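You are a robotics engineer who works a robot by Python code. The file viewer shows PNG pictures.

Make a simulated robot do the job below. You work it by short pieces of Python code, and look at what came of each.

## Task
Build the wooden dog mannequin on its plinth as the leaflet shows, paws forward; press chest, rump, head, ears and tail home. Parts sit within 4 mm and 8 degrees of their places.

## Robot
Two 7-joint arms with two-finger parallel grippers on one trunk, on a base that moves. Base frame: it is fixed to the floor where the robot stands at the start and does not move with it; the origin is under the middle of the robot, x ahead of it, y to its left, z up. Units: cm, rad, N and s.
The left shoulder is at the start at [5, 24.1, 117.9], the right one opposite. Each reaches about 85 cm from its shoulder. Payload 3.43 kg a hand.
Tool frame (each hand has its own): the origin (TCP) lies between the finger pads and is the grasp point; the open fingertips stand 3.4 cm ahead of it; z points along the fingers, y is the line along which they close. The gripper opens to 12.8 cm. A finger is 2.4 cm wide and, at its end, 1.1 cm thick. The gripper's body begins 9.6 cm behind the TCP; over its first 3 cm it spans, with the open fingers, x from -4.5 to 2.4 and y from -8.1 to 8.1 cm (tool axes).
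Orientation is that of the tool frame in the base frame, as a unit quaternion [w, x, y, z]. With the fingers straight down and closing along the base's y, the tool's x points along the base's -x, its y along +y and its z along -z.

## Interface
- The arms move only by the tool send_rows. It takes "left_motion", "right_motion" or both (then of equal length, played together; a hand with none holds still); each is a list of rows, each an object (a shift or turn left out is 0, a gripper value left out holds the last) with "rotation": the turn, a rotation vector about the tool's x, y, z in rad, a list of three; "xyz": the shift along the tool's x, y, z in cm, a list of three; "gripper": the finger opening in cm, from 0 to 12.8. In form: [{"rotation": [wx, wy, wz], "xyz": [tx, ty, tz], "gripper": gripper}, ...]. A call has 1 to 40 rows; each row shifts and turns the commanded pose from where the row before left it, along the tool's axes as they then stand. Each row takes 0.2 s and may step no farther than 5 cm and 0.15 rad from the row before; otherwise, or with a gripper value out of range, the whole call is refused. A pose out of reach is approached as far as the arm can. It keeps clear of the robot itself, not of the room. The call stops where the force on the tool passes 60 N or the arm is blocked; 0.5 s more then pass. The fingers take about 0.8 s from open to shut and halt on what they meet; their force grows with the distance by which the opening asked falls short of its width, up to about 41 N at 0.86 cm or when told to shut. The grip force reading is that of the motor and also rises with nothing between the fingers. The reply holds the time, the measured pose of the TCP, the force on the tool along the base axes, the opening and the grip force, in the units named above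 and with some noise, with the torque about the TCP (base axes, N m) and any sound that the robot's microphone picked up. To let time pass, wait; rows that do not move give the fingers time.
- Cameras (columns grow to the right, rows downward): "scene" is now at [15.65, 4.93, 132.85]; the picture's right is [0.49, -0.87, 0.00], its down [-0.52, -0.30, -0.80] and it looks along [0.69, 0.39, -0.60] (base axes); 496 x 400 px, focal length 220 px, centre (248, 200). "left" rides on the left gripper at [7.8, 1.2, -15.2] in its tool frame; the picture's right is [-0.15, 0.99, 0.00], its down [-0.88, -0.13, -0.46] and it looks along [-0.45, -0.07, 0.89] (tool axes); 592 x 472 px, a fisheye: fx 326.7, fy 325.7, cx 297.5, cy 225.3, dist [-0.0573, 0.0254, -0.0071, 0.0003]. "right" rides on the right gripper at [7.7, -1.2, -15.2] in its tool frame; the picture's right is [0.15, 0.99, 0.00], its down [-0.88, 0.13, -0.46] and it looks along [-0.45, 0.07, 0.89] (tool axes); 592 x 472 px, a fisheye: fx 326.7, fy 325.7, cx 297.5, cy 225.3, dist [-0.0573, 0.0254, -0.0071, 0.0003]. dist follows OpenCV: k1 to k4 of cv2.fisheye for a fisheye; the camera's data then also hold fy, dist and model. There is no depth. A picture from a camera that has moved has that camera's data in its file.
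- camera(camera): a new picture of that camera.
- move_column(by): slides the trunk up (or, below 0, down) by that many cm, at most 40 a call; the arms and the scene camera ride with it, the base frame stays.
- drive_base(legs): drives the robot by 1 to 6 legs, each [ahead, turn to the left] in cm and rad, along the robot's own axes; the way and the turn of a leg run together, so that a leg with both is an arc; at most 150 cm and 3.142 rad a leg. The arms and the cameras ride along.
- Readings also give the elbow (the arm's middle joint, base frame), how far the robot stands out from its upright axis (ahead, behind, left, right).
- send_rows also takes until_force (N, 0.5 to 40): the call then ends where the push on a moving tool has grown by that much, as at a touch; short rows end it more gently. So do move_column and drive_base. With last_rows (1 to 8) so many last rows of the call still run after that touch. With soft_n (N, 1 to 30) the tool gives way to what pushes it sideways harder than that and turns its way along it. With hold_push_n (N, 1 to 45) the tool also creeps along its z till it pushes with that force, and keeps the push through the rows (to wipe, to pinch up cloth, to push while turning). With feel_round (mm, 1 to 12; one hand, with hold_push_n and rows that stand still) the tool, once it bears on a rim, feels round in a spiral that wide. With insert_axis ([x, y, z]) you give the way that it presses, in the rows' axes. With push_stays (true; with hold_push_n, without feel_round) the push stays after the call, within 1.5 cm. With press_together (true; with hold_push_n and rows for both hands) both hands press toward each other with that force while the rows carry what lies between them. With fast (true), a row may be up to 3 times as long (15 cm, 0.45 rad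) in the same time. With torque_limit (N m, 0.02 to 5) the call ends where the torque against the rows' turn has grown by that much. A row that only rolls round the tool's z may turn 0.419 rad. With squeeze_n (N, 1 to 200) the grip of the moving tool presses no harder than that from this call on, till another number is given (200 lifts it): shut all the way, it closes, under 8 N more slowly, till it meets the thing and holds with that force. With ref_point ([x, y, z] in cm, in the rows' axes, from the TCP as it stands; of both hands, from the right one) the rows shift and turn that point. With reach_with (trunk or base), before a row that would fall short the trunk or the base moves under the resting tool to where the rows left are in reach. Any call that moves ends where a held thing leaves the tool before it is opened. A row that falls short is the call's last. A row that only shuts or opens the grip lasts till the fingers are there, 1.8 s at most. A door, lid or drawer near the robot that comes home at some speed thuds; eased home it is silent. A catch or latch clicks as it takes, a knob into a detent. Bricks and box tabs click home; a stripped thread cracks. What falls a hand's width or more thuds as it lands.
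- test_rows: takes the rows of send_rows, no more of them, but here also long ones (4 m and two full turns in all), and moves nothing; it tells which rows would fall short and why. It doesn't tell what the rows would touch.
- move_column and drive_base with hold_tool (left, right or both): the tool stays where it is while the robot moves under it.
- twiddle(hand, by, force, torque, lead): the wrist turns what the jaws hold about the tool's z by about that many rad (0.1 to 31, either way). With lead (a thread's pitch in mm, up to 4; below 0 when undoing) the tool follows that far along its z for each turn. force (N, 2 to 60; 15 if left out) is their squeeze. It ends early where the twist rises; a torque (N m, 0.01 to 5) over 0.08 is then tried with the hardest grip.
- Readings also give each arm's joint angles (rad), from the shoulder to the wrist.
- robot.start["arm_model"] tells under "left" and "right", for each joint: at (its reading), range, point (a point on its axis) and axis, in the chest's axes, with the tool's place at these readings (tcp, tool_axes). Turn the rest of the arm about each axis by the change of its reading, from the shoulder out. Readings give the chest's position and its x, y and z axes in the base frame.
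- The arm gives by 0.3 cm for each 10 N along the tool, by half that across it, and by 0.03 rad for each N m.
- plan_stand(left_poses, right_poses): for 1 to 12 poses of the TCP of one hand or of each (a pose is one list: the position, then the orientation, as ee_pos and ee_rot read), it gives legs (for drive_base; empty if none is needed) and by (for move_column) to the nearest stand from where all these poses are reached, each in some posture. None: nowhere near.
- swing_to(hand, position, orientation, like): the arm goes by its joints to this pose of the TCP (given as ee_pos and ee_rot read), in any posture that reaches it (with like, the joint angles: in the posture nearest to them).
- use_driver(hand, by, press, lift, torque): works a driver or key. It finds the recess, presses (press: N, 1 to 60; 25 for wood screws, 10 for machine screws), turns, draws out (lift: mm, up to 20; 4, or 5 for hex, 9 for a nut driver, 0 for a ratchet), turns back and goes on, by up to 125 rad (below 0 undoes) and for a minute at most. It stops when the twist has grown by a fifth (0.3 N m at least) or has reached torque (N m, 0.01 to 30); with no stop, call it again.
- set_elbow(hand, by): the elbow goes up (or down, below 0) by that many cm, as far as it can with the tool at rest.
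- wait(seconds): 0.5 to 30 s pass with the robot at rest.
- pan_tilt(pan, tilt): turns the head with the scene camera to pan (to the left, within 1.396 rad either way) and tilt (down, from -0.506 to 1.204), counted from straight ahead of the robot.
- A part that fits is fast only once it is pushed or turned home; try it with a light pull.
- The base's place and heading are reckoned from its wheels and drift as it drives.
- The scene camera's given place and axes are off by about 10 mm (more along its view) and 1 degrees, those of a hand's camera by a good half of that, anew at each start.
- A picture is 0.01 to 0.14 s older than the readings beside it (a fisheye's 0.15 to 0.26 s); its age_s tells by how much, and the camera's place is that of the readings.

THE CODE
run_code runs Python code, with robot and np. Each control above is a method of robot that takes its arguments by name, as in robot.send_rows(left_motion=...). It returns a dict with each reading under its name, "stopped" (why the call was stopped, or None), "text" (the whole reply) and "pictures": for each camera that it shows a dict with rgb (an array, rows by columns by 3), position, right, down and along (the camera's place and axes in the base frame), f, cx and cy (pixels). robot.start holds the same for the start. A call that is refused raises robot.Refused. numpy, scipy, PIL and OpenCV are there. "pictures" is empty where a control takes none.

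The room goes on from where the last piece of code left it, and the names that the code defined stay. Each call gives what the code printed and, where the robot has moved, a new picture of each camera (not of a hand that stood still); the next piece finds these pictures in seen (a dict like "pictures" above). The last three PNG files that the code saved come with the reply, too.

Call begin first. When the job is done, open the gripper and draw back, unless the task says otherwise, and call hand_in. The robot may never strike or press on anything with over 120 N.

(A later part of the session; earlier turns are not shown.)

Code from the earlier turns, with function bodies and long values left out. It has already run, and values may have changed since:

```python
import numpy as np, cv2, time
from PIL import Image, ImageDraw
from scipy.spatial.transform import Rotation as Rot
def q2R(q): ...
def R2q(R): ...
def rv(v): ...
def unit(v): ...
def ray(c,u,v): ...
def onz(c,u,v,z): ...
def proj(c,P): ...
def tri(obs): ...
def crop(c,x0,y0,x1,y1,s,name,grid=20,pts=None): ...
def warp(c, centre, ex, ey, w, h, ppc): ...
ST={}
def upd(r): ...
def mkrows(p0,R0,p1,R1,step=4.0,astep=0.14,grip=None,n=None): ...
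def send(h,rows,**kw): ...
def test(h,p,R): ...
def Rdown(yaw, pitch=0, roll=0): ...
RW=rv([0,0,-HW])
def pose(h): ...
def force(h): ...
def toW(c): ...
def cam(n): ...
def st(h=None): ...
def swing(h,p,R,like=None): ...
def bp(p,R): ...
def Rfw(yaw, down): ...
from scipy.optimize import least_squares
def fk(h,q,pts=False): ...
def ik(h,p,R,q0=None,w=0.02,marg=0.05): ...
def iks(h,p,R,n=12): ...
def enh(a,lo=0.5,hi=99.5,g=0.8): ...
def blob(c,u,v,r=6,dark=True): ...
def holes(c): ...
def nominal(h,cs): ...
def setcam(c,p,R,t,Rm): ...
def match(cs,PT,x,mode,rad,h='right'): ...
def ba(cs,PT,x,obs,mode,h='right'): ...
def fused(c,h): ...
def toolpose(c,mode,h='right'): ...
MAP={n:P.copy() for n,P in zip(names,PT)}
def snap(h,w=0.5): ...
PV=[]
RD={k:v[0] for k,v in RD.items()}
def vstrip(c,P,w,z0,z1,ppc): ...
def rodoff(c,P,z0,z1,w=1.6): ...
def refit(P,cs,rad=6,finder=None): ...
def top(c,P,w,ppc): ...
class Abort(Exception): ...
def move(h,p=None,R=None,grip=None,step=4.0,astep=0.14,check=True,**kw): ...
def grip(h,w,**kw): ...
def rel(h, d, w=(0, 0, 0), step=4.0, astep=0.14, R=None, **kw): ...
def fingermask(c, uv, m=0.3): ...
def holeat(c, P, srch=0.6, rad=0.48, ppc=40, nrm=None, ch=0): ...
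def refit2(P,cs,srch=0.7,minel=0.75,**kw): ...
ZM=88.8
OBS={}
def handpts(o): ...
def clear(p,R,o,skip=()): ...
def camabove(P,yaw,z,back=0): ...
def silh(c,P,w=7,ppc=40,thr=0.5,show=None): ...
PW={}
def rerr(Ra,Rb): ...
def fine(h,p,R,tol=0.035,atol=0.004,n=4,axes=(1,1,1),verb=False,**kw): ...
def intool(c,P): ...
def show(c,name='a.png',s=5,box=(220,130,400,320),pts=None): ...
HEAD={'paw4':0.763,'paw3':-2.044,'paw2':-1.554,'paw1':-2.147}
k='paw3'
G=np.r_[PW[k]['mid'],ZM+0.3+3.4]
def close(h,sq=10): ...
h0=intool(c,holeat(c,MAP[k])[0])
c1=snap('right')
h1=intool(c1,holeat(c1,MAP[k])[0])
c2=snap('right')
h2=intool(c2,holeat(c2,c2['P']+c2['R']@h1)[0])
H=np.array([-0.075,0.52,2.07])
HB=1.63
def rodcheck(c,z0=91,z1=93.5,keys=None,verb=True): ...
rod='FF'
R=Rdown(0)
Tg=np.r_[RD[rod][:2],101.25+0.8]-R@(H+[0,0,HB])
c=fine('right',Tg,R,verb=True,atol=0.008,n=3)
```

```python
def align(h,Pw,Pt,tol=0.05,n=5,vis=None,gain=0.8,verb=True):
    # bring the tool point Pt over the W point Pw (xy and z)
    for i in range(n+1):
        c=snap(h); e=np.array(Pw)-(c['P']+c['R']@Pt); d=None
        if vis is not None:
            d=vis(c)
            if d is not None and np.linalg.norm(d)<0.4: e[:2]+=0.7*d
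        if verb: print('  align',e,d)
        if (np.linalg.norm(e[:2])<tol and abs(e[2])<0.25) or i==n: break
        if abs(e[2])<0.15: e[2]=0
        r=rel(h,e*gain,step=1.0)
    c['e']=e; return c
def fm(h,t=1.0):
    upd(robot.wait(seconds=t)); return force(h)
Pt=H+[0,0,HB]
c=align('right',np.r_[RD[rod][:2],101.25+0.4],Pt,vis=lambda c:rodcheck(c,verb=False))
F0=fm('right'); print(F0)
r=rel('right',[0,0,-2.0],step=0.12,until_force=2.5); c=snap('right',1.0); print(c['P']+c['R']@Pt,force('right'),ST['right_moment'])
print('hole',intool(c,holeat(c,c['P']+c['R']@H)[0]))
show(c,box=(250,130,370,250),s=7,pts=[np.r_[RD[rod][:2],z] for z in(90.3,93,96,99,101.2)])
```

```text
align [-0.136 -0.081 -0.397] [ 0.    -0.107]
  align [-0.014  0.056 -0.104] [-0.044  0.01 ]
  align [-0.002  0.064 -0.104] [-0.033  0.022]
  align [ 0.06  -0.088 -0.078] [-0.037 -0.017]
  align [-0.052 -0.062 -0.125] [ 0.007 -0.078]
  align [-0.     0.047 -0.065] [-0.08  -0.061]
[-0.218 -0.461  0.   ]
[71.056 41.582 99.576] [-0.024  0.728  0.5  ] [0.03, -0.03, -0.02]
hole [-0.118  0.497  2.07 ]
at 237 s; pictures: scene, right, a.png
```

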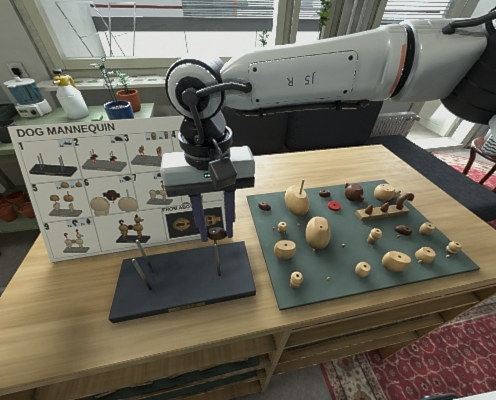

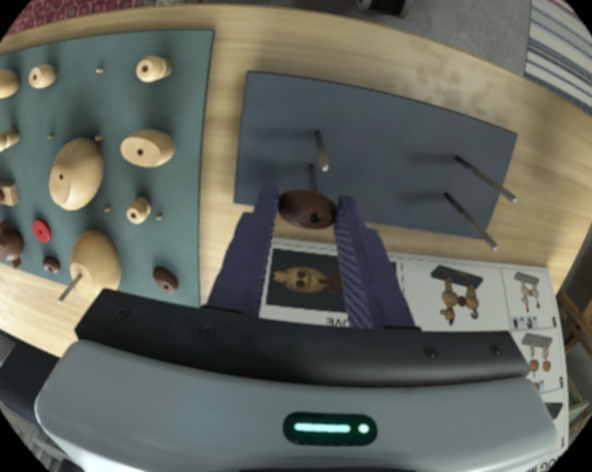

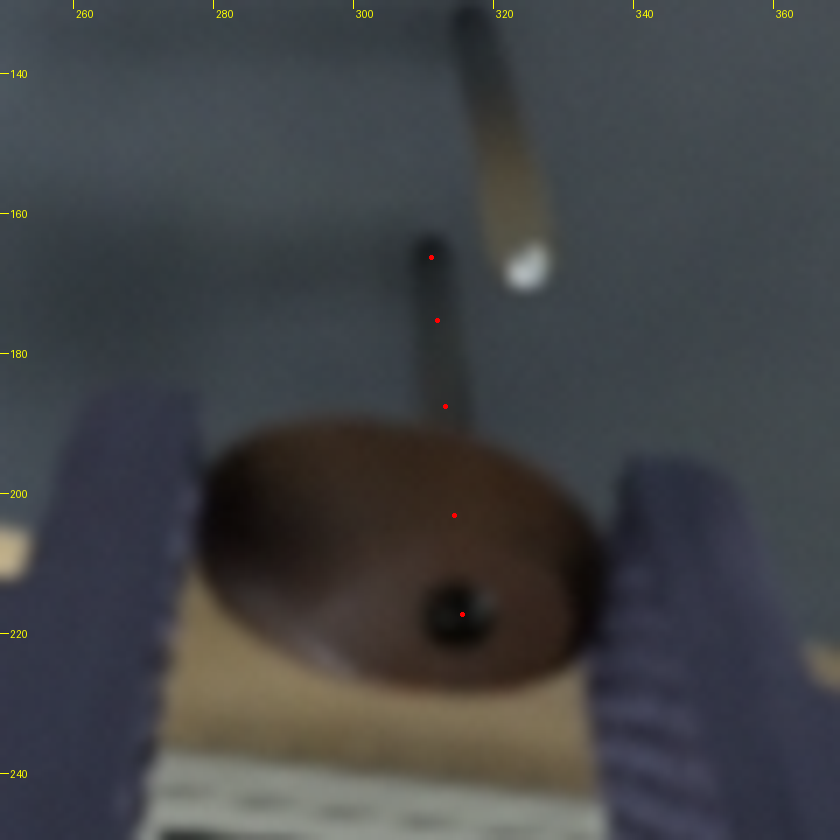

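```python
def slide(h,xy,Pt,zend,seg=2.0,uf=3.0,step=0.25,over=0.6,verb=True):
    for i in range(14):
        c=snap(h,0.6); P=c['P']+c['R']@Pt; F=force(h)
        if verb: print('  slide',P,F)
        dz=P[2]-zend
        if dz<-over+0.15: break
        e=np.clip(0.5*(np.array(xy)-P[:2]),-0.06,0.06)+np.where(np.abs(F[:2])>1.2,np.clip(0.012*F[:2],-0.08,0.08),0)
        last=dz<1.2
        d=dz+over if last else min(seg,dz-0.6)
        r=rel(h,[e[0],e[1],-d],step=0.1 if last else step,until_force=uf)
        if r['stopped']:
            c=snap(h,0.6); P=c['P']+c['R']@Pt; F=force(h)
            if verb: print('  stop',P,F)
            if P[2]-zend<0.35: return c,True
            if np.linalg.norm(F[:2])<1.0 and i>0 and abs(P[2]-zprev)<0.1: return c,False
        zprev=P[2]
    return c,False
c,ok=slide('right',RD[rod][:2],Pt,90.3); print(ok)
show(c,box=(250,130,370,290),s=6)
```

```text
slide [71.056 41.582 99.579] [ 0.582  0.267 -0.2  ]
STOPPED stopped in row 5 (right hand): the force on the tool changed by as much as was asked; the commanded pose now lies on the row's line, as far along as the tool got
  stop [71.091 41.594 98.893] [1.358 2.959 0.4  ]
  slide [71.091 41.6   98.893] [0.606 2.838 0.1  ]
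STOPPED stopped in row 4 (right hand): the force on the tool changed by as much as was asked; the commanded pose now lies on the row's line, as far along as the tool got
  stop [70.989 41.562 98.526] [-0.752 -0.121 -0.1  ]
  slide [70.988 41.561 98.526] [0.655 0.558 0.   ]
  slide [71.069 41.555 96.684] [0.922 0.388 0.   ]
  slide [71.067 41.526 94.697] [ 0.485  1.94  -0.1  ]
STOPPED stopped in row 9 (right hand): the force on the tool changed by as much as was asked; the commanded pose now lies on the row's line, as far along as the tool got
  stop [71.064 41.647 92.763] [ 0.534 -3.226 -1.   ]
  slide [71.066 41.642 92.772] [ 0.436 -3.614 -0.9  ]
  slide [71.083 41.577 90.979] [ 0.631 -0.364 -0.1  ]
STOPPED stopped in row 10 (right hand): the force on the tool changed by as much as was asked; the commanded pose now lies on the row's line, as far along as the tool got
  stop [71.057 41.55  90.293] [0.825 0.412 0.4  ]
True
at 258 s; pictures: scene, right, a.png
```

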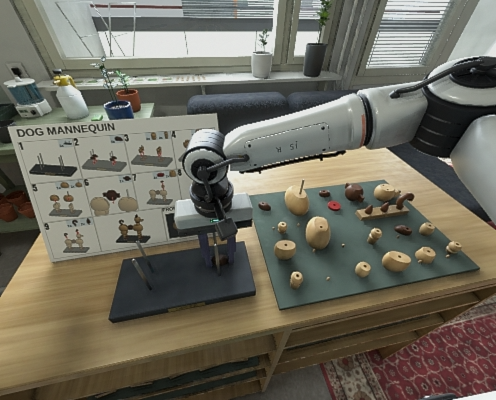

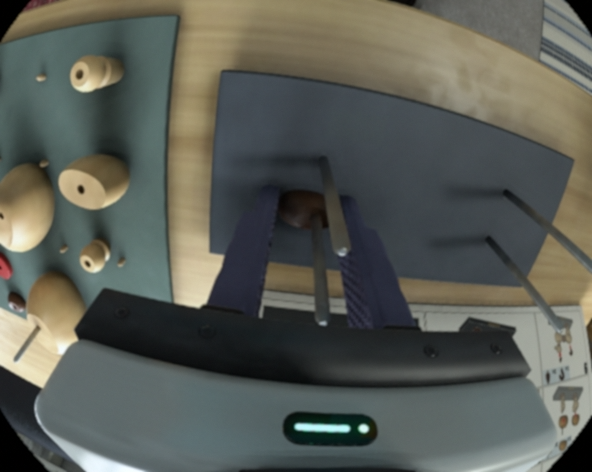

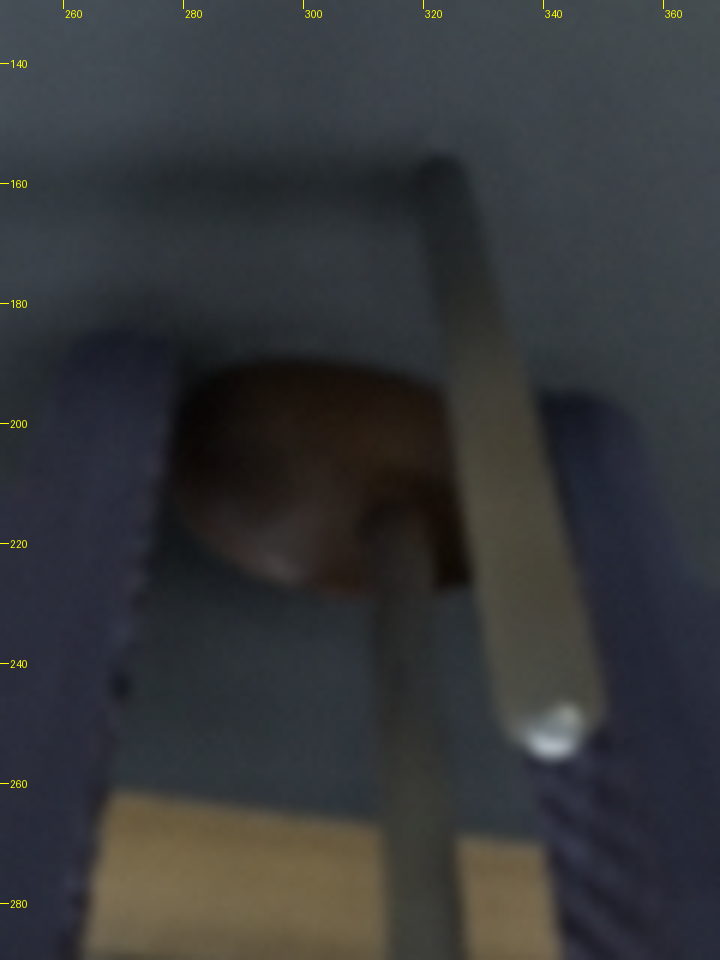

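```python
def release(h,w,z,uf=5):
    grip(h,w); upd(robot.wait(seconds=0.6)); p,R_=pose(h); print('opened',ST[h+'_opening'],force(h))
    r=rel(h,[0,0,3],step=0.5,until_force=uf)
    if r['stopped']: raise Abort('stopped on the way up')
    p,R_=pose(h)
    if z>p[2]: rel(h,[0,0,z-p[2]],step=2)
release('right',5.0,108)
c=snap('right'); print(rodcheck(c,93,95)); show(c,box=(240,90,400,250),s=6)
```

```text
opened 5.02 [0.  0.  0.1]
   rod FN 0.008 [ 0.357 -0.934  0.   ] 0.62 0.29
   rod FF -0.005 [ 0.229 -0.974  0.   ] 0.5 0.22
   rod HN -0.111 [ 0.958 -0.286  0.   ] 0.54 0.47
   rod HF -0.066 [ 0.877 -0.48   0.   ] 0.52 0.56
[-0.109 -0.035]
at 263 s; pictures: scene, right, a.png
```

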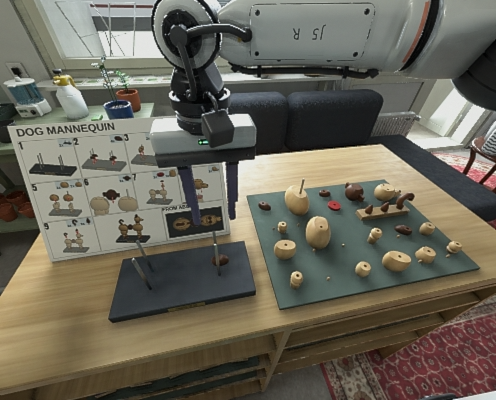

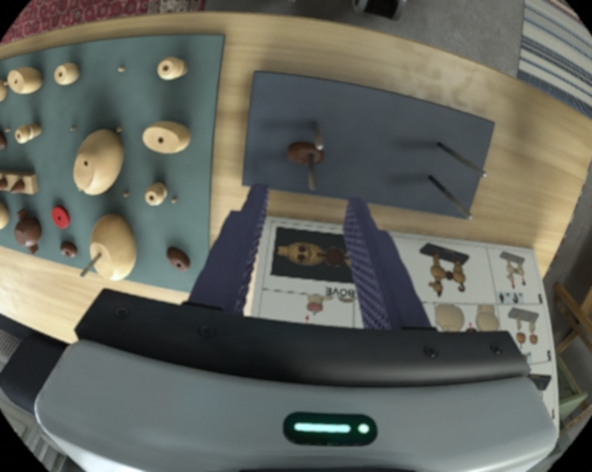

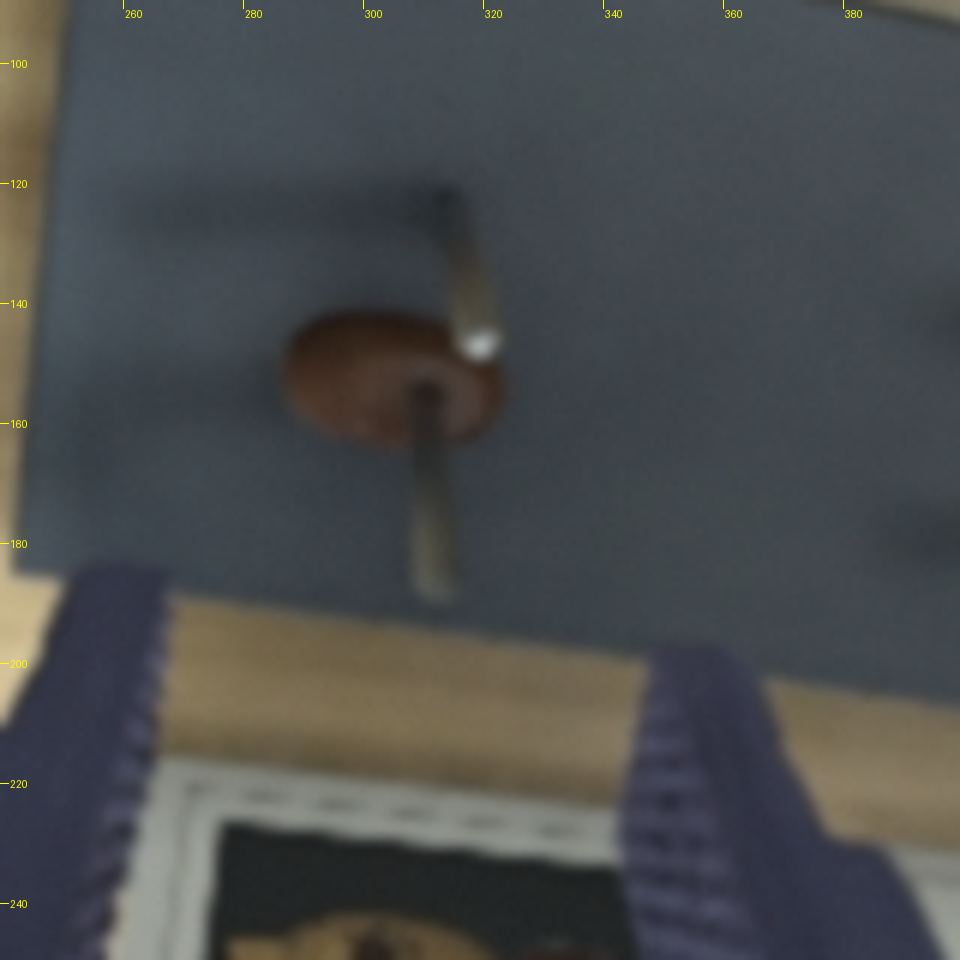

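```python
PL=dict(c=np.array([69.42,48.6]),a=0.0,hu=6.0,hv=13.0)
c_=PV[2]
print([onz(c_,u,v,90.3) for u,v in[(173,76),(428,113),(167,184),(399,217)]])
def edgeobs(c,PL,z=90.3,srch=0.5):
    ca,sa=np.cos(PL['a']),np.sin(PL['a']); eu=np.array([ca,sa,0]); ev=np.array([-sa,ca,0]); C=np.r_[PL['c'],z]; out=[]
    for sid,(n,t,hn,ht) in enumerate([(eu,ev,PL['hu'],PL['hv']),(-eu,ev,PL['hu'],PL['hv']),(ev,eu,PL['hv'],PL['hu']),(-ev,eu,PL['hv'],PL['hu'])]):
        if (c['position']-(C+n*hn))@n>-0.3: continue
        for s_ in np.arange(-ht+1,ht-0.9,1.0):
            P=C+n*hn+t*s_; uv=proj(c,P)[0]
            if fingermask(c,uv,0.5): continue
            a=warp(c,P,n,t,2*srch+0.8,0.6,50).astype(float).mean(0); g=a[:,0]; xs=(np.arange(len(g))+.5)/50-srch-0.4
            lo,hi=g[:8].mean(),g[-8:].mean()
            if hi<lo*1.35 or a[-8:,0].mean()<a[-8:,2].mean()+8 or a[:8,2].mean()<a[:8,0].mean(): continue
            gl=g**1.0; d=np.clip(np.gradient(gl),0,None); i=d.argmax()
            if abs(xs[i])>srch: continue
            w=np.clip(d-0.4*d.max(),0,None)*(np.abs(xs-xs[i])<0.3)
            out.append((sid,n[:2],P[:2]-PL['c'],(w*xs).sum()/w.sum()))
    return out
def plfit(c,PL,yaw=True):
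    ob=edgeobs(c,PL)
    if len(ob)<8: return None
    A=np.array([[n[0],n[1],(-r[1]*n[0]+r[0]*n[1])/10] for s_,n,r,d in ob]);b=np.array([o[3] for o in ob])
    s_=least_squares(lambda z:np.r_[A@z-b,z*[0.05,0.05,0.05 if yaw else 100]],[0,0,0],loss='soft_l1',f_scale=0.02)
    return s_.x*[1,1,0.1],np.bincount([o[0] for o in ob],minlength=4),np.median(np.abs(s_.fun))
for it in range(2):
    S=[[] for i in range(4)]
    for c_ in PV:
        ob=edgeobs(c_,PL,srch=0.8 if it==0 else 0.5); m=[np.median([o[3] for o in ob if o[0]==i]) if sum(o[0]==i for o in ob)>2 else np.nan for i in range(4)]
        if it: print(np.array(m))
        for i in range(4):S[i].append(m[i])
    m=np.nanmean(S,1); PL['c']=PL['c']+[(m[0]-m[1])/2,(m[2]-m[3])/2]; PL['hu']+=(m[0]+m[1])/2; PL['hv']+=(m[2]+m[3])/2; print(PL)
for c_ in PV+[c]: print(plfit(c_,PL))
```

```text
[array([63.092, 34.929, 90.3  ]), array([63.172, 62.579, 90.3  ]), array([75.709, 34.792, 90.3  ]), array([75.828, 62.256, 90.3  ])]
code38:32: RuntimeWarning: Mean of empty slice
  m=np.nanmean(S,1); PL['c']=PL['c']+[(m[0]-m[1])/2,(m[2]-m[3])/2]; PL['hu']+=(m[0]+m[1])/2; PL['hv']+=(m[2]+m[3])/2; print(PL)
{'c': array([69.377,    nan]), 'a': 0.0, 'hu': np.float64(6.44581718450255), 'hv': np.float64(nan)}
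Traceback (most recent call last):
  File "code38", line 29, in <module>
    ob=edgeobs(c_,PL,srch=0.8 if it==0 else 0.5); m=[np.median([o[3] for o in ob if o[0]==i]) if sum(o[0]==i for o in ob)>2 else np.nan for i in range(4)]
  File "code38", line 9, in edgeobs
    for s_ in np.arange(-ht+1,ht-0.9,1.0):
              ~~~~~~~~~^^^^^^^^^^^^^^^^^^
ValueError: arange: cannot compute length
at 263 s; pictures: none, as the robot has not moved
```

```python
PL=dict(c=np.array([69.42,48.62]),a=0.0,hu=6.35,hv=13.8)
for it in range(2):
    S=[[] for i in range(4)]
    for c_ in PV:
        ob=edgeobs(c_,PL); m=[np.median([o[3] for o in ob if o[0]==i]) if sum(o[0]==i for o in ob)>2 else np.nan for i in range(4)]
        if it: print(np.array(m))
        for i in range(4):S[i].append(m[i])
    m=np.nanmean(S,1); PL['c']=PL['c']+[(m[0]-m[1])/2,(m[2]-m[3])/2]; PL['hu']+=(m[0]+m[1])/2; PL['hv']+=(m[2]+m[3])/2; print(PL)
for c_ in PV+[c]: print(plfit(c_,PL))
```

```text
{'c': array([69.376, 48.639]), 'a': 0.0, 'hu': np.float64(6.4472583735548055), 'hv': np.float64(13.917121407682908)}
[-0.066    nan -0.02     nan]
[ 0.03     nan -0.025  0.078]
[ 0.06     nan -0.008  0.003]
[-0.061    nan  0.074 -0.011]
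[-0.062    nan -0.025  0.05 ]
[0.098   nan 0.031 0.032]
[-0.036    nan  0.037 -0.069]
[ 0.073 -0.057 -0.013  0.02 ]
[-0.111  0.127    nan -0.101]
[ 0.038 -0.022  0.004  0.002]
[ 0.027 -0.043 -0.038  0.008]
{'c': array([69.374, 48.639]), 'a': 0.0, 'hu': np.float64(6.447424161481738), 'hv': np.float64(13.918500127823775)}
(array([-0.04 , -0.032, -0.003]), array([10,  0,  9,  0]), np.float64(0.006222500517792492))
(array([ 0.04 , -0.053, -0.003]), array([17,  0, 10, 11]), np.float64(0.012782739034670094))
(array([ 0.062, -0.007, -0.004]), array([20,  0, 10, 11]), np.float64(0.007486153148462042))
(array([-0.08 ,  0.045, -0.005]), array([16,  0, 11, 11]), np.float64(0.013726914211113106))
(array([-0.06 , -0.043, -0.003]), array([24,  0, 11, 11]), np.float64(0.00827383321981389))
(array([ 0.095, -0.009, -0.002]), array([24,  0, 11, 11]), np.float64(0.0175798993393467))
(array([-0.037,  0.05 , -0.003]), array([24,  0, 11, 11]), np.float64(0.014675505108318491))
(array([ 0.056, -0.016, -0.004]), array([26, 26, 11,  9]), np.float64(0.008821250741293227))
(array([-0.096,  0.1  , -0.005]), array([19, 16,  0, 11]), np.float64(0.010466328095818364))
(array([ 0.028, -0.002, -0.002]), array([20, 23,  4, 11]), np.float64(0.008838400317176226))
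(array([ 0.027, -0.022, -0.004]), array([26, 26, 11, 11]), np.float64(0.015979865305072352))
(array([-0.125, -0.079, -0.003]), array([17,  0, 11, 11]), np.float64(0.007524228688254329))
at 263 s; pictures: none, as the robot has not moved
```

```python
PL['a']=-0.0033
def plshift(c,P):
    f=plfit(c,PL)
    if f is None or f[1][:2].sum()<4 or f[1][2:].sum()<4: return None
    z=f[0]; r=np.array(P[:2])-PL['c']; return z[:2]+z[2]*np.array([-r[1],r[0]])
for kk in RD:
    A=[];b=[]
    for c_ in PV:
        o=rodoff(c_,RD[kk],91,93.5); d=plshift(c_,RD[kk])
        if o and d is not None: A.append(o[1][:2]);b.append(o[0]-o[1][:2]@d)
    A=np.array(A);b=np.array(b)
    s_=least_squares(lambda d:A@d-b,[0,0],loss='soft_l1',f_scale=0.02)
    RD[kk]=RD[kk]+np.r_[s_.x,0]; print(kk,RD[kk],s_.x,s_.fun)
def transit(h,p,R,z=109,grip=None):
    p0,R0=pose(h)
    if p0[2]<z-0.5: move(h,np.r_[p0[:2],z],R0,step=2.5)
    # go round by yaw, never through the wrist's stop
    y0=yawof(R0);y1=yawof(R); n=int(np.ceil(abs(y1-y0)/2.0))
    for i in range(1,n): move(h,np.r_[p0[:2]+(np.array(p[:2])-p0[:2])*i/n,z],Rdown(y0+(y1-y0)*i/n),grip=grip)
    move(h,np.r_[p[:2],z],R,grip=grip)
def yawof(R):
    y=np.arctan2(-R[1,0],-R[0,0]); return y-2*np.pi if y>1.2 else y
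def pick(k,G,yaw,op,top,sq=10,zt=109,hov=None,holerad=0.48,aim=None):
    R=Rdown(yaw); G=np.array(G,float); cl=clear(G,R,op,[k]); print('clear',cl)
    if cl[0][0]<0.25: raise Abort('tight')
    transit('right',G,R,zt,grip=op)
    hz=(top[2]+3.4+0.5) if hov is None else hov
    move('right',np.r_[G[:2],hz],R,step=2.5)
    c=snap('right'); w=rerr(c['R'],R)
    if np.abs(w).max()>0.008: rel('right',[0,0,0],w)
    vis=lambda c:(holeat(c,top,rad=holerad)[0]-top)[:2]
    c=align('right',np.r_[G[:2],hz],np.zeros(3),tol=0.08,n=2,vis=vis,verb=False); print('hover err',c['e'],rerr(c['R'],R),vis(c))
    r=rel('right',[0,0,G[2]-c['P'][2]],step=0.5,until_force=4)
    if r['stopped']: raise Abort('touched')
    c=align('right',G,np.zeros(3),tol=0.08,n=2,vis=vis,verb=False); print('grasp err',c['e'],rerr(c['R'],R))
    h0=intool(c,holeat(c,top,rad=holerad)[0]); close('right',sq)
    c1=snap('right'); h1=intool(c1,holeat(c1,top,rad=holerad)[0])
    r=rel('right',[0,0,2.5],step=0.4,until_force=6); c2=snap('right'); hz_=(h0[2]+h1[2])/2
    o_,d_=ray(c2,*proj(c2,holeat(c2,c2['P']+c2['R']@h1,rad=holerad)[0])[0]); o_=intool(c2,o_); d_=c2['R'].T@d_; h2=o_+d_*(hz_-o_[2])/d_[2]
    print('hole',h0,h1,h2,'F',force('right'),ST['right_opening'])
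    Image.fromarray(np.hstack([np.array(crop(a,250,160,370,280,3.6,None)) for a in(c,c1,c2)])).save('a.png')
    OBS.pop(k,None)
    # up direction of the part in the tool, and its yaw at the grasp
    return dict(H=h2,up=c1['R'].T@np.array([0,0,1.]),Rg=c1['R'])
k='paw2'
g=pick(k,np.r_[PW[k]['mid'],ZM+0.15+3.4],HEAD[k]+np.pi/2-np.pi,5.2,np.r_[PW[k]['hole'][:2],90.45]) if False else None
for y in (HEAD[k]+np.pi/2,HEAD[k]-np.pi/2):
    q,e=ik('right',np.r_[PW[k]['mid'],92.35],Rdown(y),[1.8,0.5,-1.6,0.8,-1.3,1.5,-2.7-y]); print(y,q,e)
```

```text
FN [ 67.793  41.647 101.047] [-0.021  0.04 ] [-0.049 -0.01  -0.043 -0.015  0.003  0.156  0.004  0.014  0.031 -0.002
 -0.061]
FF [ 71.007  41.625 101.178] [-0.023  0.017] [-0.027 -0.003 -0.034  0.063 -0.001  0.155  0.022 -0.007 -0.008 -0.013
 -0.005]
HN [ 67.428  55.583 101.077] [-0.033 -0.017] [-0.009 -0.009  0.004 -0.021  0.028  0.041 -0.016  0.     0.004 -0.003]
HF [ 71.382  55.567 101.174] [-0.024 -0.   ] [-0.033 -0.015 -0.017  0.009  0.037 -0.012  0.004  0.009  0.047]
0.01679632679489651 [ 1.543  0.598 -1.591  0.808 -1.57   1.521 -2.952] 0.3470113500216681
-3.124796326794897 [ 1.606  0.574 -1.758  0.765 -1.428  1.475  0.152] 1.0347892314192765e-05
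at 263 s; pictures: none, as the robot has not moved
```

```python
k='paw2'
g=pick(k,np.r_[PW[k]['mid'],ZM+0.15+3.4],HEAD[k]-np.pi/2,5.2,np.r_[PW[k]['hole'][:2],90.45]); print(g)
```

```text
clear [(1.57, 'waist'), (2.45, 'chest'), (3.38, 'collar')]
hover err [0.025 0.01  0.107] [-0.003  0.001  0.002] [0.007 0.102]
grasp err [-0.048 -0.039 -0.035] [-0.003  0.001  0.001]
closed 3.76 9.4 F [-0.679  0.17   0.3  ]
hole [-0.093 -0.489  1.937] [-0.105 -0.553  1.977] [-0.096 -0.552  1.957] F [-0.364 -0.631 -0.6  ] 3.76
{'H': array([-0.096, -0.552,  1.957]), 'up': array([ 0.   , -0.003, -1.   ]), 'Rg': array([[ 1.   ,  0.015,  0.   ],
       [ 0.015, -1.   ,  0.003],
       [ 0.   , -0.003, -1.   ]])}
at 282 s; pictures: scene, right, a.png
```

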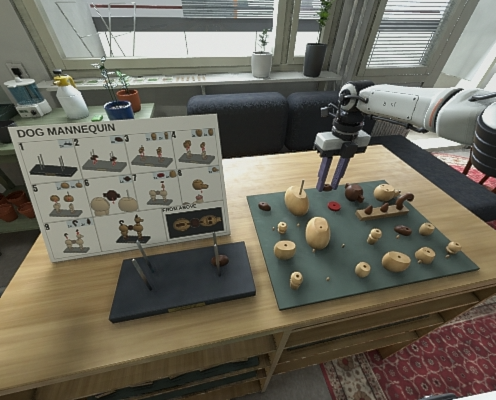

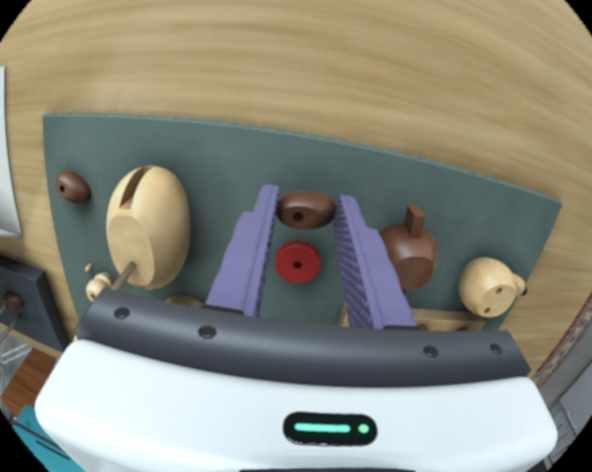

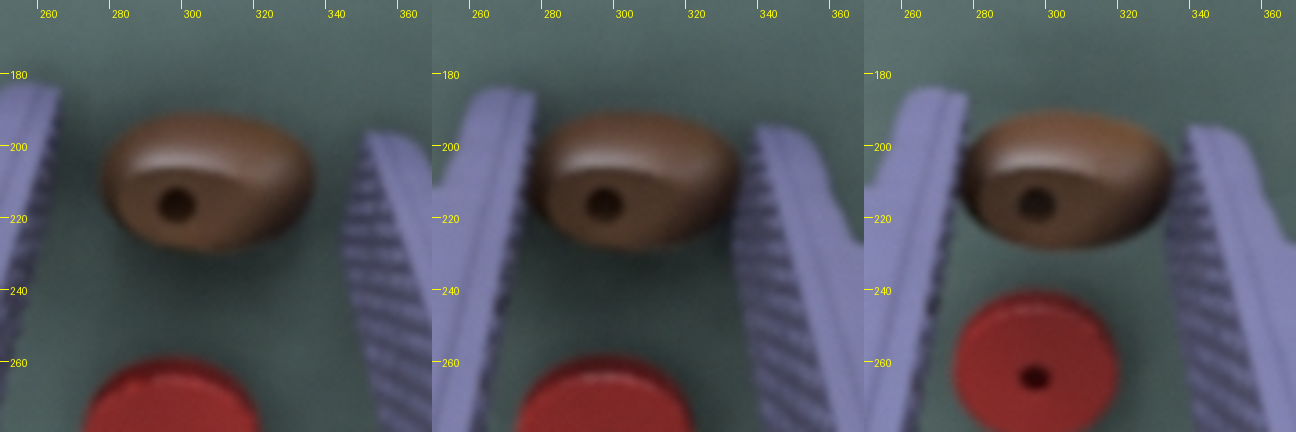

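```python
ZT=101.25
def thread(g,xy,HB,yaw,zend,ztip=ZT,zt=109,dep=1.6,vis=None):
    R=Rdown(yaw); Pt=g['H']-g['up']*HB; W=np.r_[xy[:2],ztip+0.5]; Tg=W-R@Pt
    transit('right',Tg,R,max(zt,Tg[2]+1.5)); move('right',Tg+[0,0,0.5],R,step=1.5)
    c=snap('right'); w=rerr(c['R'],R)
    if np.abs(w).max()>0.007: rel('right',[0,0,0],w)
    if vis is None: vis=lambda c:plshift(c,xy)
    c=align('right',W,Pt,vis=vis,tol=0.06,n=4,gain=0.7); print('rot',rerr(c['R'],R))
    r=rel('right',[0,0,ztip-dep-(c['P']+c['R']@Pt)[2]],step=0.12,until_force=3.0); c=snap('right',1.0); P=c['P']+c['R']@Pt
    print('entered',P,force('right'),'hole',intool(c,holeat(c,c['P']+c['R']@g['H'])[0]))
    show(c,'b.png',box=(240,110,380,270),s=5,pts=[np.r_[xy[:2],z] for z in(93,96,99,ztip)])
    return c,Pt,P[2]<ztip-0.6
rod='FN'
c,Pt,ok=thread(g,RD[rod],1.63,-np.pi,90.3)
if ok:
    c,ok=slide('right',RD[rod][:2],Pt,90.3,uf=4); print(ok); show(c,box=(250,130,370,290),s=5)
```

```text
align [ 0.111 -0.115 -0.509] [ 0.075 -0.099]
  align [ 0.058  0.001 -0.201] [ 0.007 -0.036]
rot [-0.005  0.004  0.002]
STOPPED stopped in row 15 (right hand): the force on the tool changed by as much as was asked; the commanded pose now lies on the row's line, as far along as the tool got
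entered [ 67.741  41.546 100.469] [-0.485  0.946  0.   ] hole [-0.099 -0.533  1.957]
  slide [ 67.759  41.55  100.483] [-0.049  0.218  0.2  ]
STOPPED stopped in row 9 (right hand): the force on the tool changed by as much as was asked; the commanded pose now lies on the row's line, as far along as the tool got
  stop [67.698 41.574 98.89 ] [ 0.994  3.153 -2.   ]
  slide [67.7   41.573 98.896] [ 0.097  2.862 -1.   ]
STOPPED stopped in row 4 (right hand): the force on the tool changed by as much as was asked; the commanded pose now lies on the row's line, as far along as the tool got
  stop [67.807 41.58  98.577] [ 1.043  2.522 -1.8  ]
  slide [67.808 41.58  98.584] [ 1.043  3.347 -1.7  ]
STOPPED stopped in row 4 (right hand): the force on the tool changed by as much as was asked; the commanded pose now lies on the row's line, as far along as the tool got
  stop [67.727 41.566 98.144] [ 2.207  2.644 -1.   ]
  slide [67.724 41.57  98.149] [ 2.401  3.007 -0.8  ]
  slide [67.784 41.574 96.254] [-0.8    0.097 -1.   ]
STOPPED stopped in row 8 (right hand): the force on the tool changed by as much as was asked; the commanded pose now lies on the row's line, as far along as the tool got
  stop [67.829 41.588 94.933] [-0.388  0.097 -1.3  ]
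  slide [67.827 41.59  94.933] [-0.873  0.218 -1.4  ]
STOPPED stopped in row 2 (right hand): the force on the tool changed by as much as was asked; the commanded pose now lies on the row's line, as far along as the tool got
  stop [67.815 41.602 94.908] [-2.619  1.067 -1.1  ]
  slide [67.885 41.599 94.918] [-2.11   1.043 -0.6  ]
STOPPED stopped in row 3 (right hand): the force on the tool changed by as much as was asked; the commanded pose now lies on the row's line, as far along as the tool got
  stop [67.906 41.557 94.888] [-0.146 -0.17  -0.5  ]
False
at 313 s; pictures: scene, right, b.png, a.png
```

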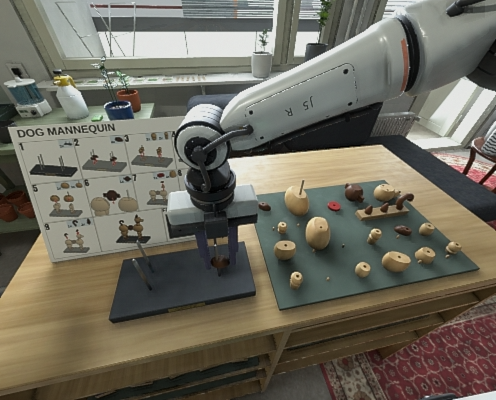

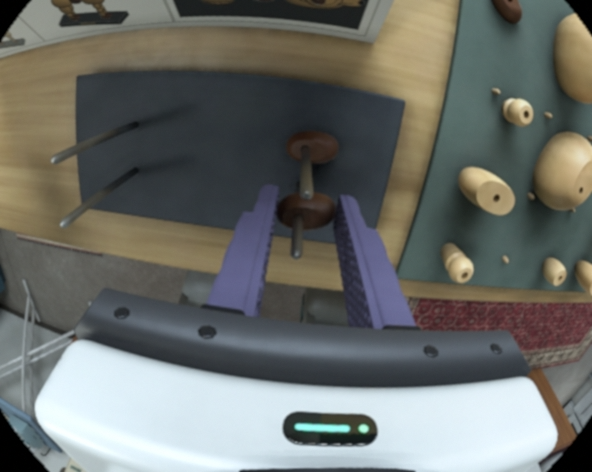

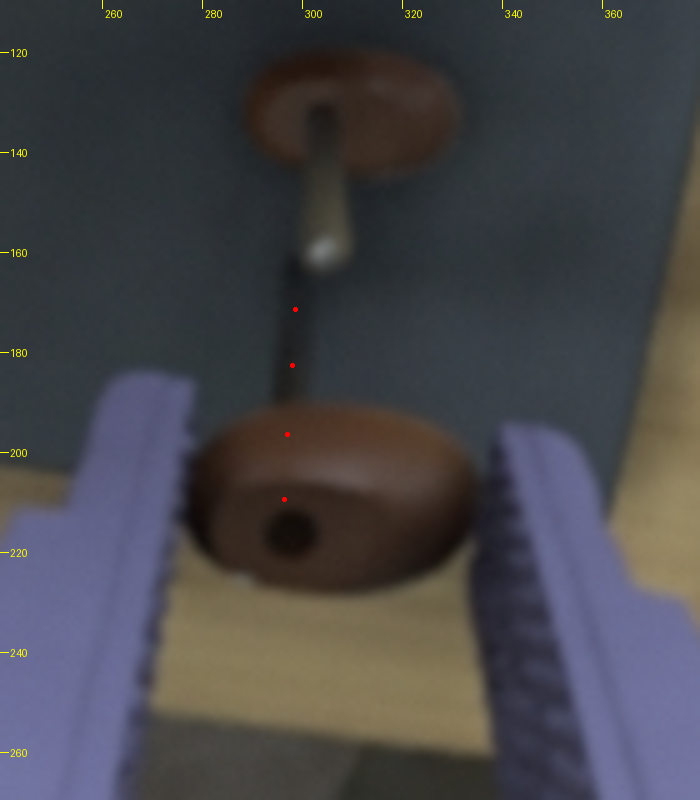

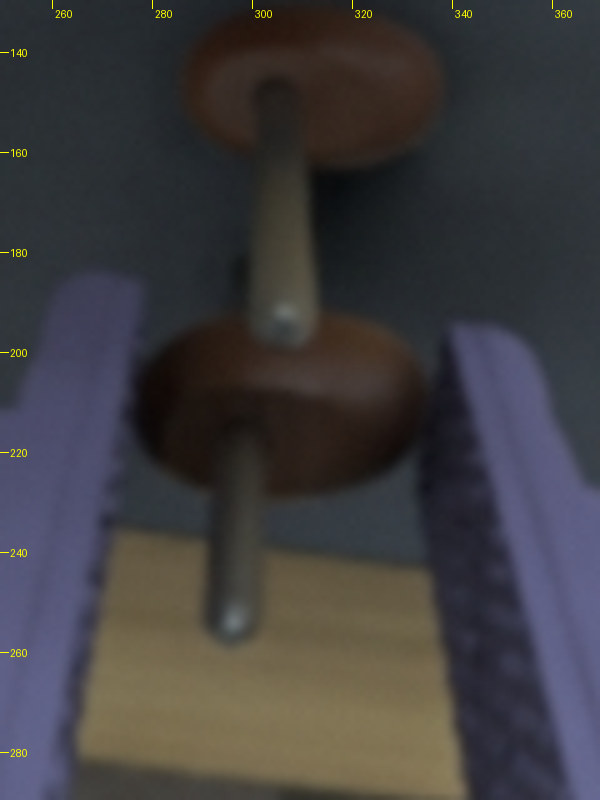

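```python
print(fm('right'),ST['right_moment'],ST['right_joint angles'])
r=rel('right',[0,0,-1.0],step=0.15,until_force=6); c=snap('right',1.0); print(c['P']+c['R']@Pt,force('right'),ST['right_moment'],rerr(c['R'],Rdown(-np.pi)),plshift(c,RD[rod]))
print(r['text'][-600:])
show(c,box=(250,130,370,290),s=5)
```

```text
[-0.194  0.049 -0.3  ] [-0.09, -0.05, 0.0] [2.133, 0.173, -2.068, 1.77, -1.058, 1.131, 1.332]
STOPPED stopped in row 3 (right hand): the force on the tool changed by as much as was asked; the commanded pose now lies on the row's line, as far along as the tool got
[67.911 41.568 94.826] [ 0.17  -0.558 -0.7  ] [-0.12, -0.02, -0.01] [-0.003  0.005  0.004] [ 0.11  -0.135]
ht_joint angles: [2.131, 0.173, -2.068, 1.77, -1.058, 1.131, 1.332]
right_elbow: [54.22, 28.68, 133.97]
right joints allow a turn about the tool's z of: [2.094, -4.363]
trunk travel left (down, up): [-35.3, 4.8]
robot x, y, heading: [17.08, 48.35, 0.235]
stands out: [49.8, 28.0, 60.8, 33.7]
chest position: [16.98, 48.36, 118.2]
chest axes: [[0.9733, 0.2297, 0.0], [-0.2297, 0.9733, 0.0], [0.0, 0.0, 1.0]]
head pan, tilt: [-0.199, 0.749]
stopped in row 3 (right hand): the force on the tool changed by as much as was asked; the commanded pose now lies on the row's line, as far along as the tool got
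at 316 s; pictures: scene, a.png
```

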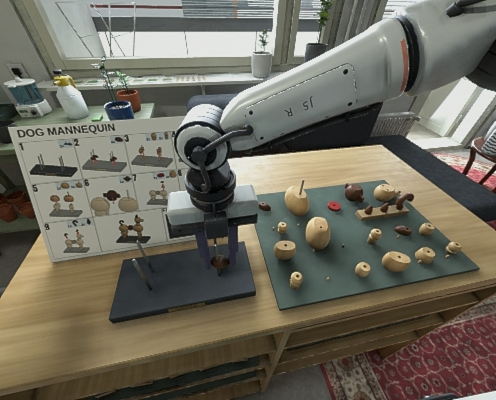

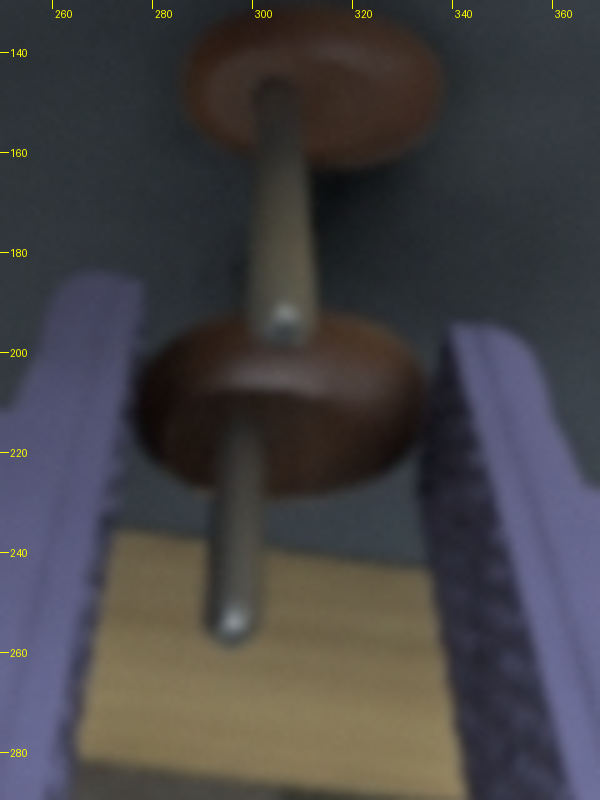

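```python
def mom(h): return RW@np.array(ST[h+'_moment'])
def turn(h,w,Pt,**kw):
    p0,R0=pose(h)
    return send(h,[{'rotation':[float(a) for a in R0.T@np.array(w,float)/2]}]*2,ref_point=[float(a) for a in Pt],**kw)
print(fm('right',2),mom('right'))
for i in range(2):
    turn('right',[-0.015,0,0],Pt-[0,0,0.8]); c=snap('right',2.0); print(c['P']+c['R']@Pt,force('right'),mom('right'),rerr(Rdown(-np.pi),c['R']))
show(c,box=(250,130,370,290),s=5)
```

```text
[-0.534  0.34  -0.9  ] [-0.087  0.022  0.02 ]
[67.857 41.63  94.872] [-0.024  0.315  0.2  ] [ 0.    0.   -0.01] [-0.009 -0.004 -0.005]
[67.857 41.593 94.91 ] [-0.485  0.121  0.1  ] [ 0.007 -0.012  0.01 ] [-0.023  0.    -0.005]
at 323 s; pictures: scene, a.png
```

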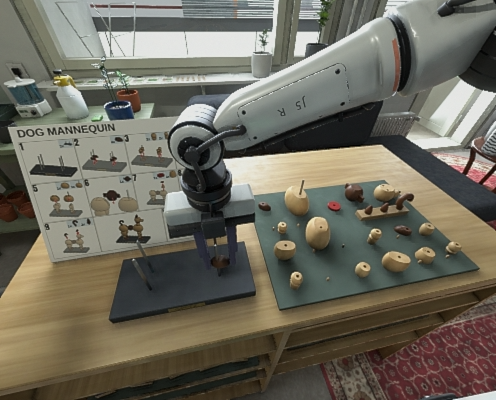

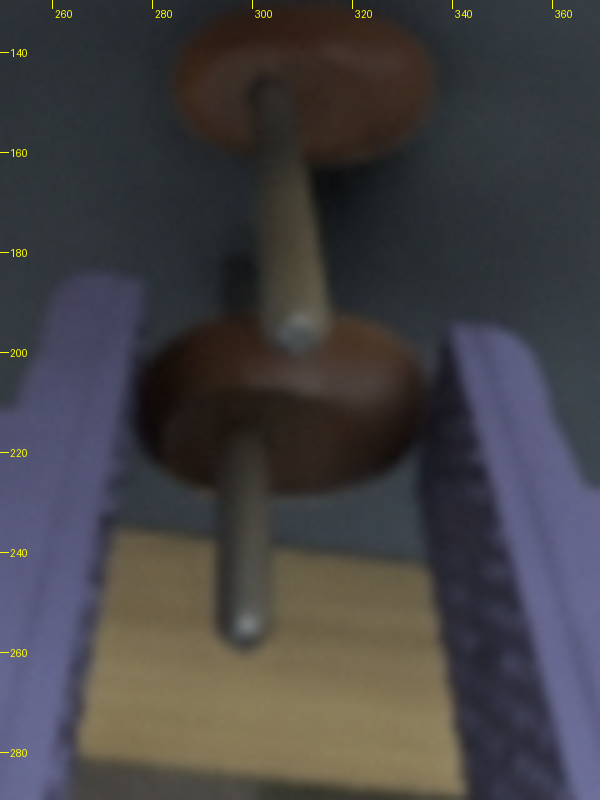

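```python
def slide(h,xy,Pt,zend,seg=2.0,uf=4.0,step=0.25,over=0.6,verb=True,mid=0.8,n=16):
    stuck=0;xy=np.array(xy[:2],float)
    for i in range(n):
        c=snap(h,1.0); P=c['P']+c['R']@Pt; F=force(h); Pm=Pt-[0,0,mid]
        M=mom(h)-np.cross(c['R']@Pm/100,F)
        if verb: print('  slide',P,'F',F,'M',M)
        dz=P[2]-zend
        if dz<-over+0.15: break
        if np.abs(M[:2]).max()>0.045:
            w=np.r_[np.where(np.abs(M[:2])>0.045,np.clip(0.2*M[:2],-0.02,0.02),0),0]; turn(h,w,Pm); print('   eased',w)
        e=np.clip(0.3*(xy-P[:2]),-0.04,0.04)+np.where(np.abs(F[:2])>1.2,np.clip(0.015*F[:2],-0.08,0.08),0)
        last=dz<1.2
        d=dz+over if last else min(seg,dz-0.6)
        r=rel(h,[e[0],e[1],-d],step=0.1 if last else step,until_force=uf)
        if r['stopped']:
            c=snap(h,0.6); P1=c['P']+c['R']@Pt
            if P1[2]-zend<0.3: print('  down',P1,force(h),mom(h)); return c,True
            stuck=stuck+1 if P[2]-P1[2]<0.15 else 0
            if stuck>=3: return c,False
    return c,False
_send=send
def send(h,rows,**kw):
    r=robot.send_rows(**{h+'_motion':rows},**kw); upd(r)
    if r['stopped']: print('   STOP',r['stopped'][:75])
    for ln in r['text'].split('\n'):
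        if 'sound' in ln.lower() or 'click' in ln.lower() or 'thud' in ln.lower() or 'heard' in ln.lower(): print('   SOUND',ln)
    return r
c,ok=slide('right',[67.86,41.6],Pt,90.3); print(ok); show(c,box=(250,130,370,290),s=5)
```

```text
slide [67.857 41.592 94.91 ] F [-0.485  0.534 -0.2  ] M [-0.004  0.025  0.018]
  slide [67.862 41.599 92.836] F [0.728 1.261 0.   ] M [-0.045  0.023  0.005]
  slide [67.829 41.668 91.014] F [-0.631 -0.048  0.2  ] M [-0.019 -0.013 -0.033]
   STOP stopped in row 10 (right hand): the force on the tool changed by as much as
  down [67.87  41.582 90.372] [-0.097  0.437  0.   ] [-0.027 -0.024  0.   ]
True
at 334 s; pictures: scene, right, a.png
```

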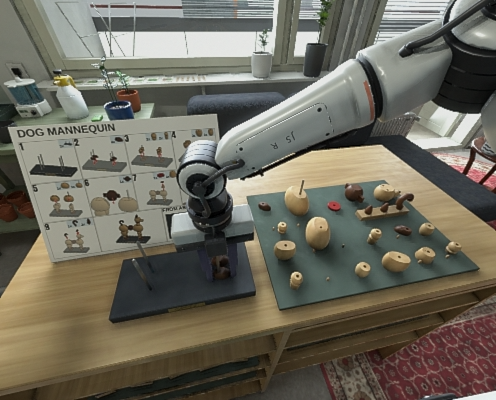

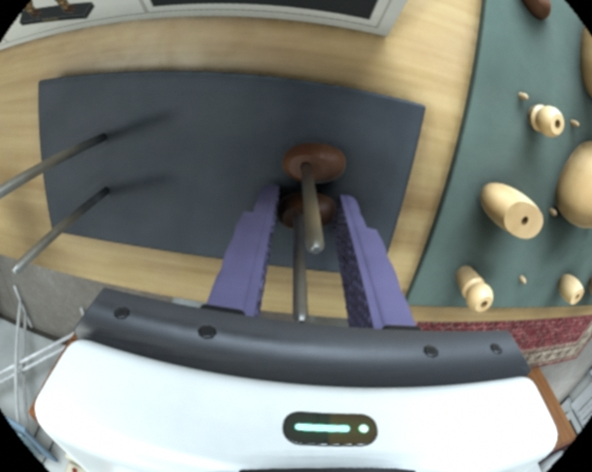

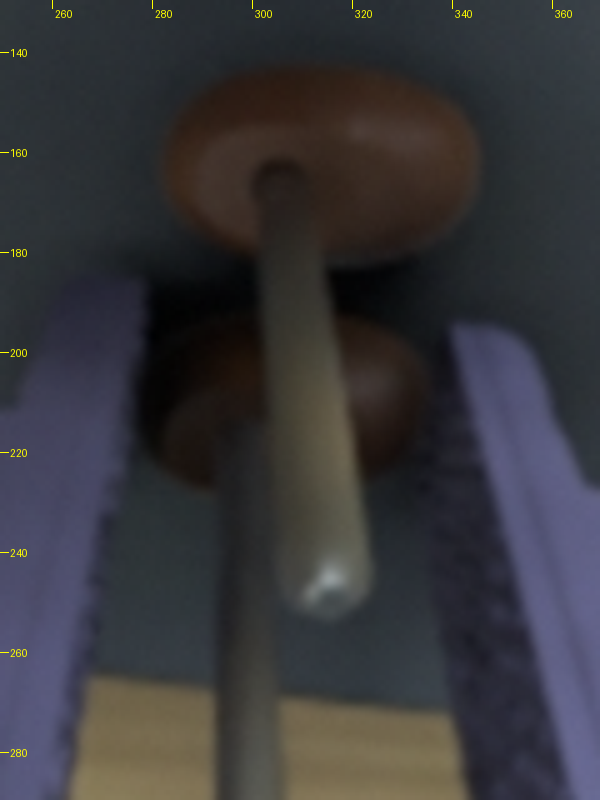

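```python
release('right',5.0,108)
c=snap('right'); print(plfit(c,PL)); 
Image.fromarray(enh(warp(c,[69.4,42,91.2],[0,-1,0],[-1,0,0],12,10,60))).save('b.png')
k='paw1'
g=pick(k,np.r_[PW[k]['mid'],ZM+0.15+3.4],HEAD[k]+np.pi/2,5.2,np.r_[PW[k]['hole'][:2],90.45],sq=7); print(g)
```

```text
opened 5.04 [0.194 0.364 0.3  ]
(array([ 0.082, -0.025,  0.   ]), array([ 0, 19, 11,  9]), np.float64(0.011189396538064651))
clear [(0.68, 'chest'), (5.03, 'hockB'), (5.76, 'peg0')]
hover err [-0.057  0.03  -0.039] [0.007 0.    0.004] [ 0.034 -0.065]
grasp err [-0.024  0.019  0.042] [ 0.006 -0.     0.004]
closed 3.73 9.1 F [0.17  0.267 1.6  ]
hole [0.054 0.488 1.856] [0.023 0.508 1.912] [0.035 0.506 1.884] F [-0.922 -0.388 -0.7  ] 3.73
{'H': array([0.035, 0.506, 1.884]), 'up': array([-0.004, -0.007, -1.   ]), 'Rg': array([[-0.837,  0.548, -0.   ],
       [ 0.548,  0.837, -0.008],
       [-0.004, -0.007, -1.   ]])}
at 357 s; pictures: scene, right, b.png, a.png
```

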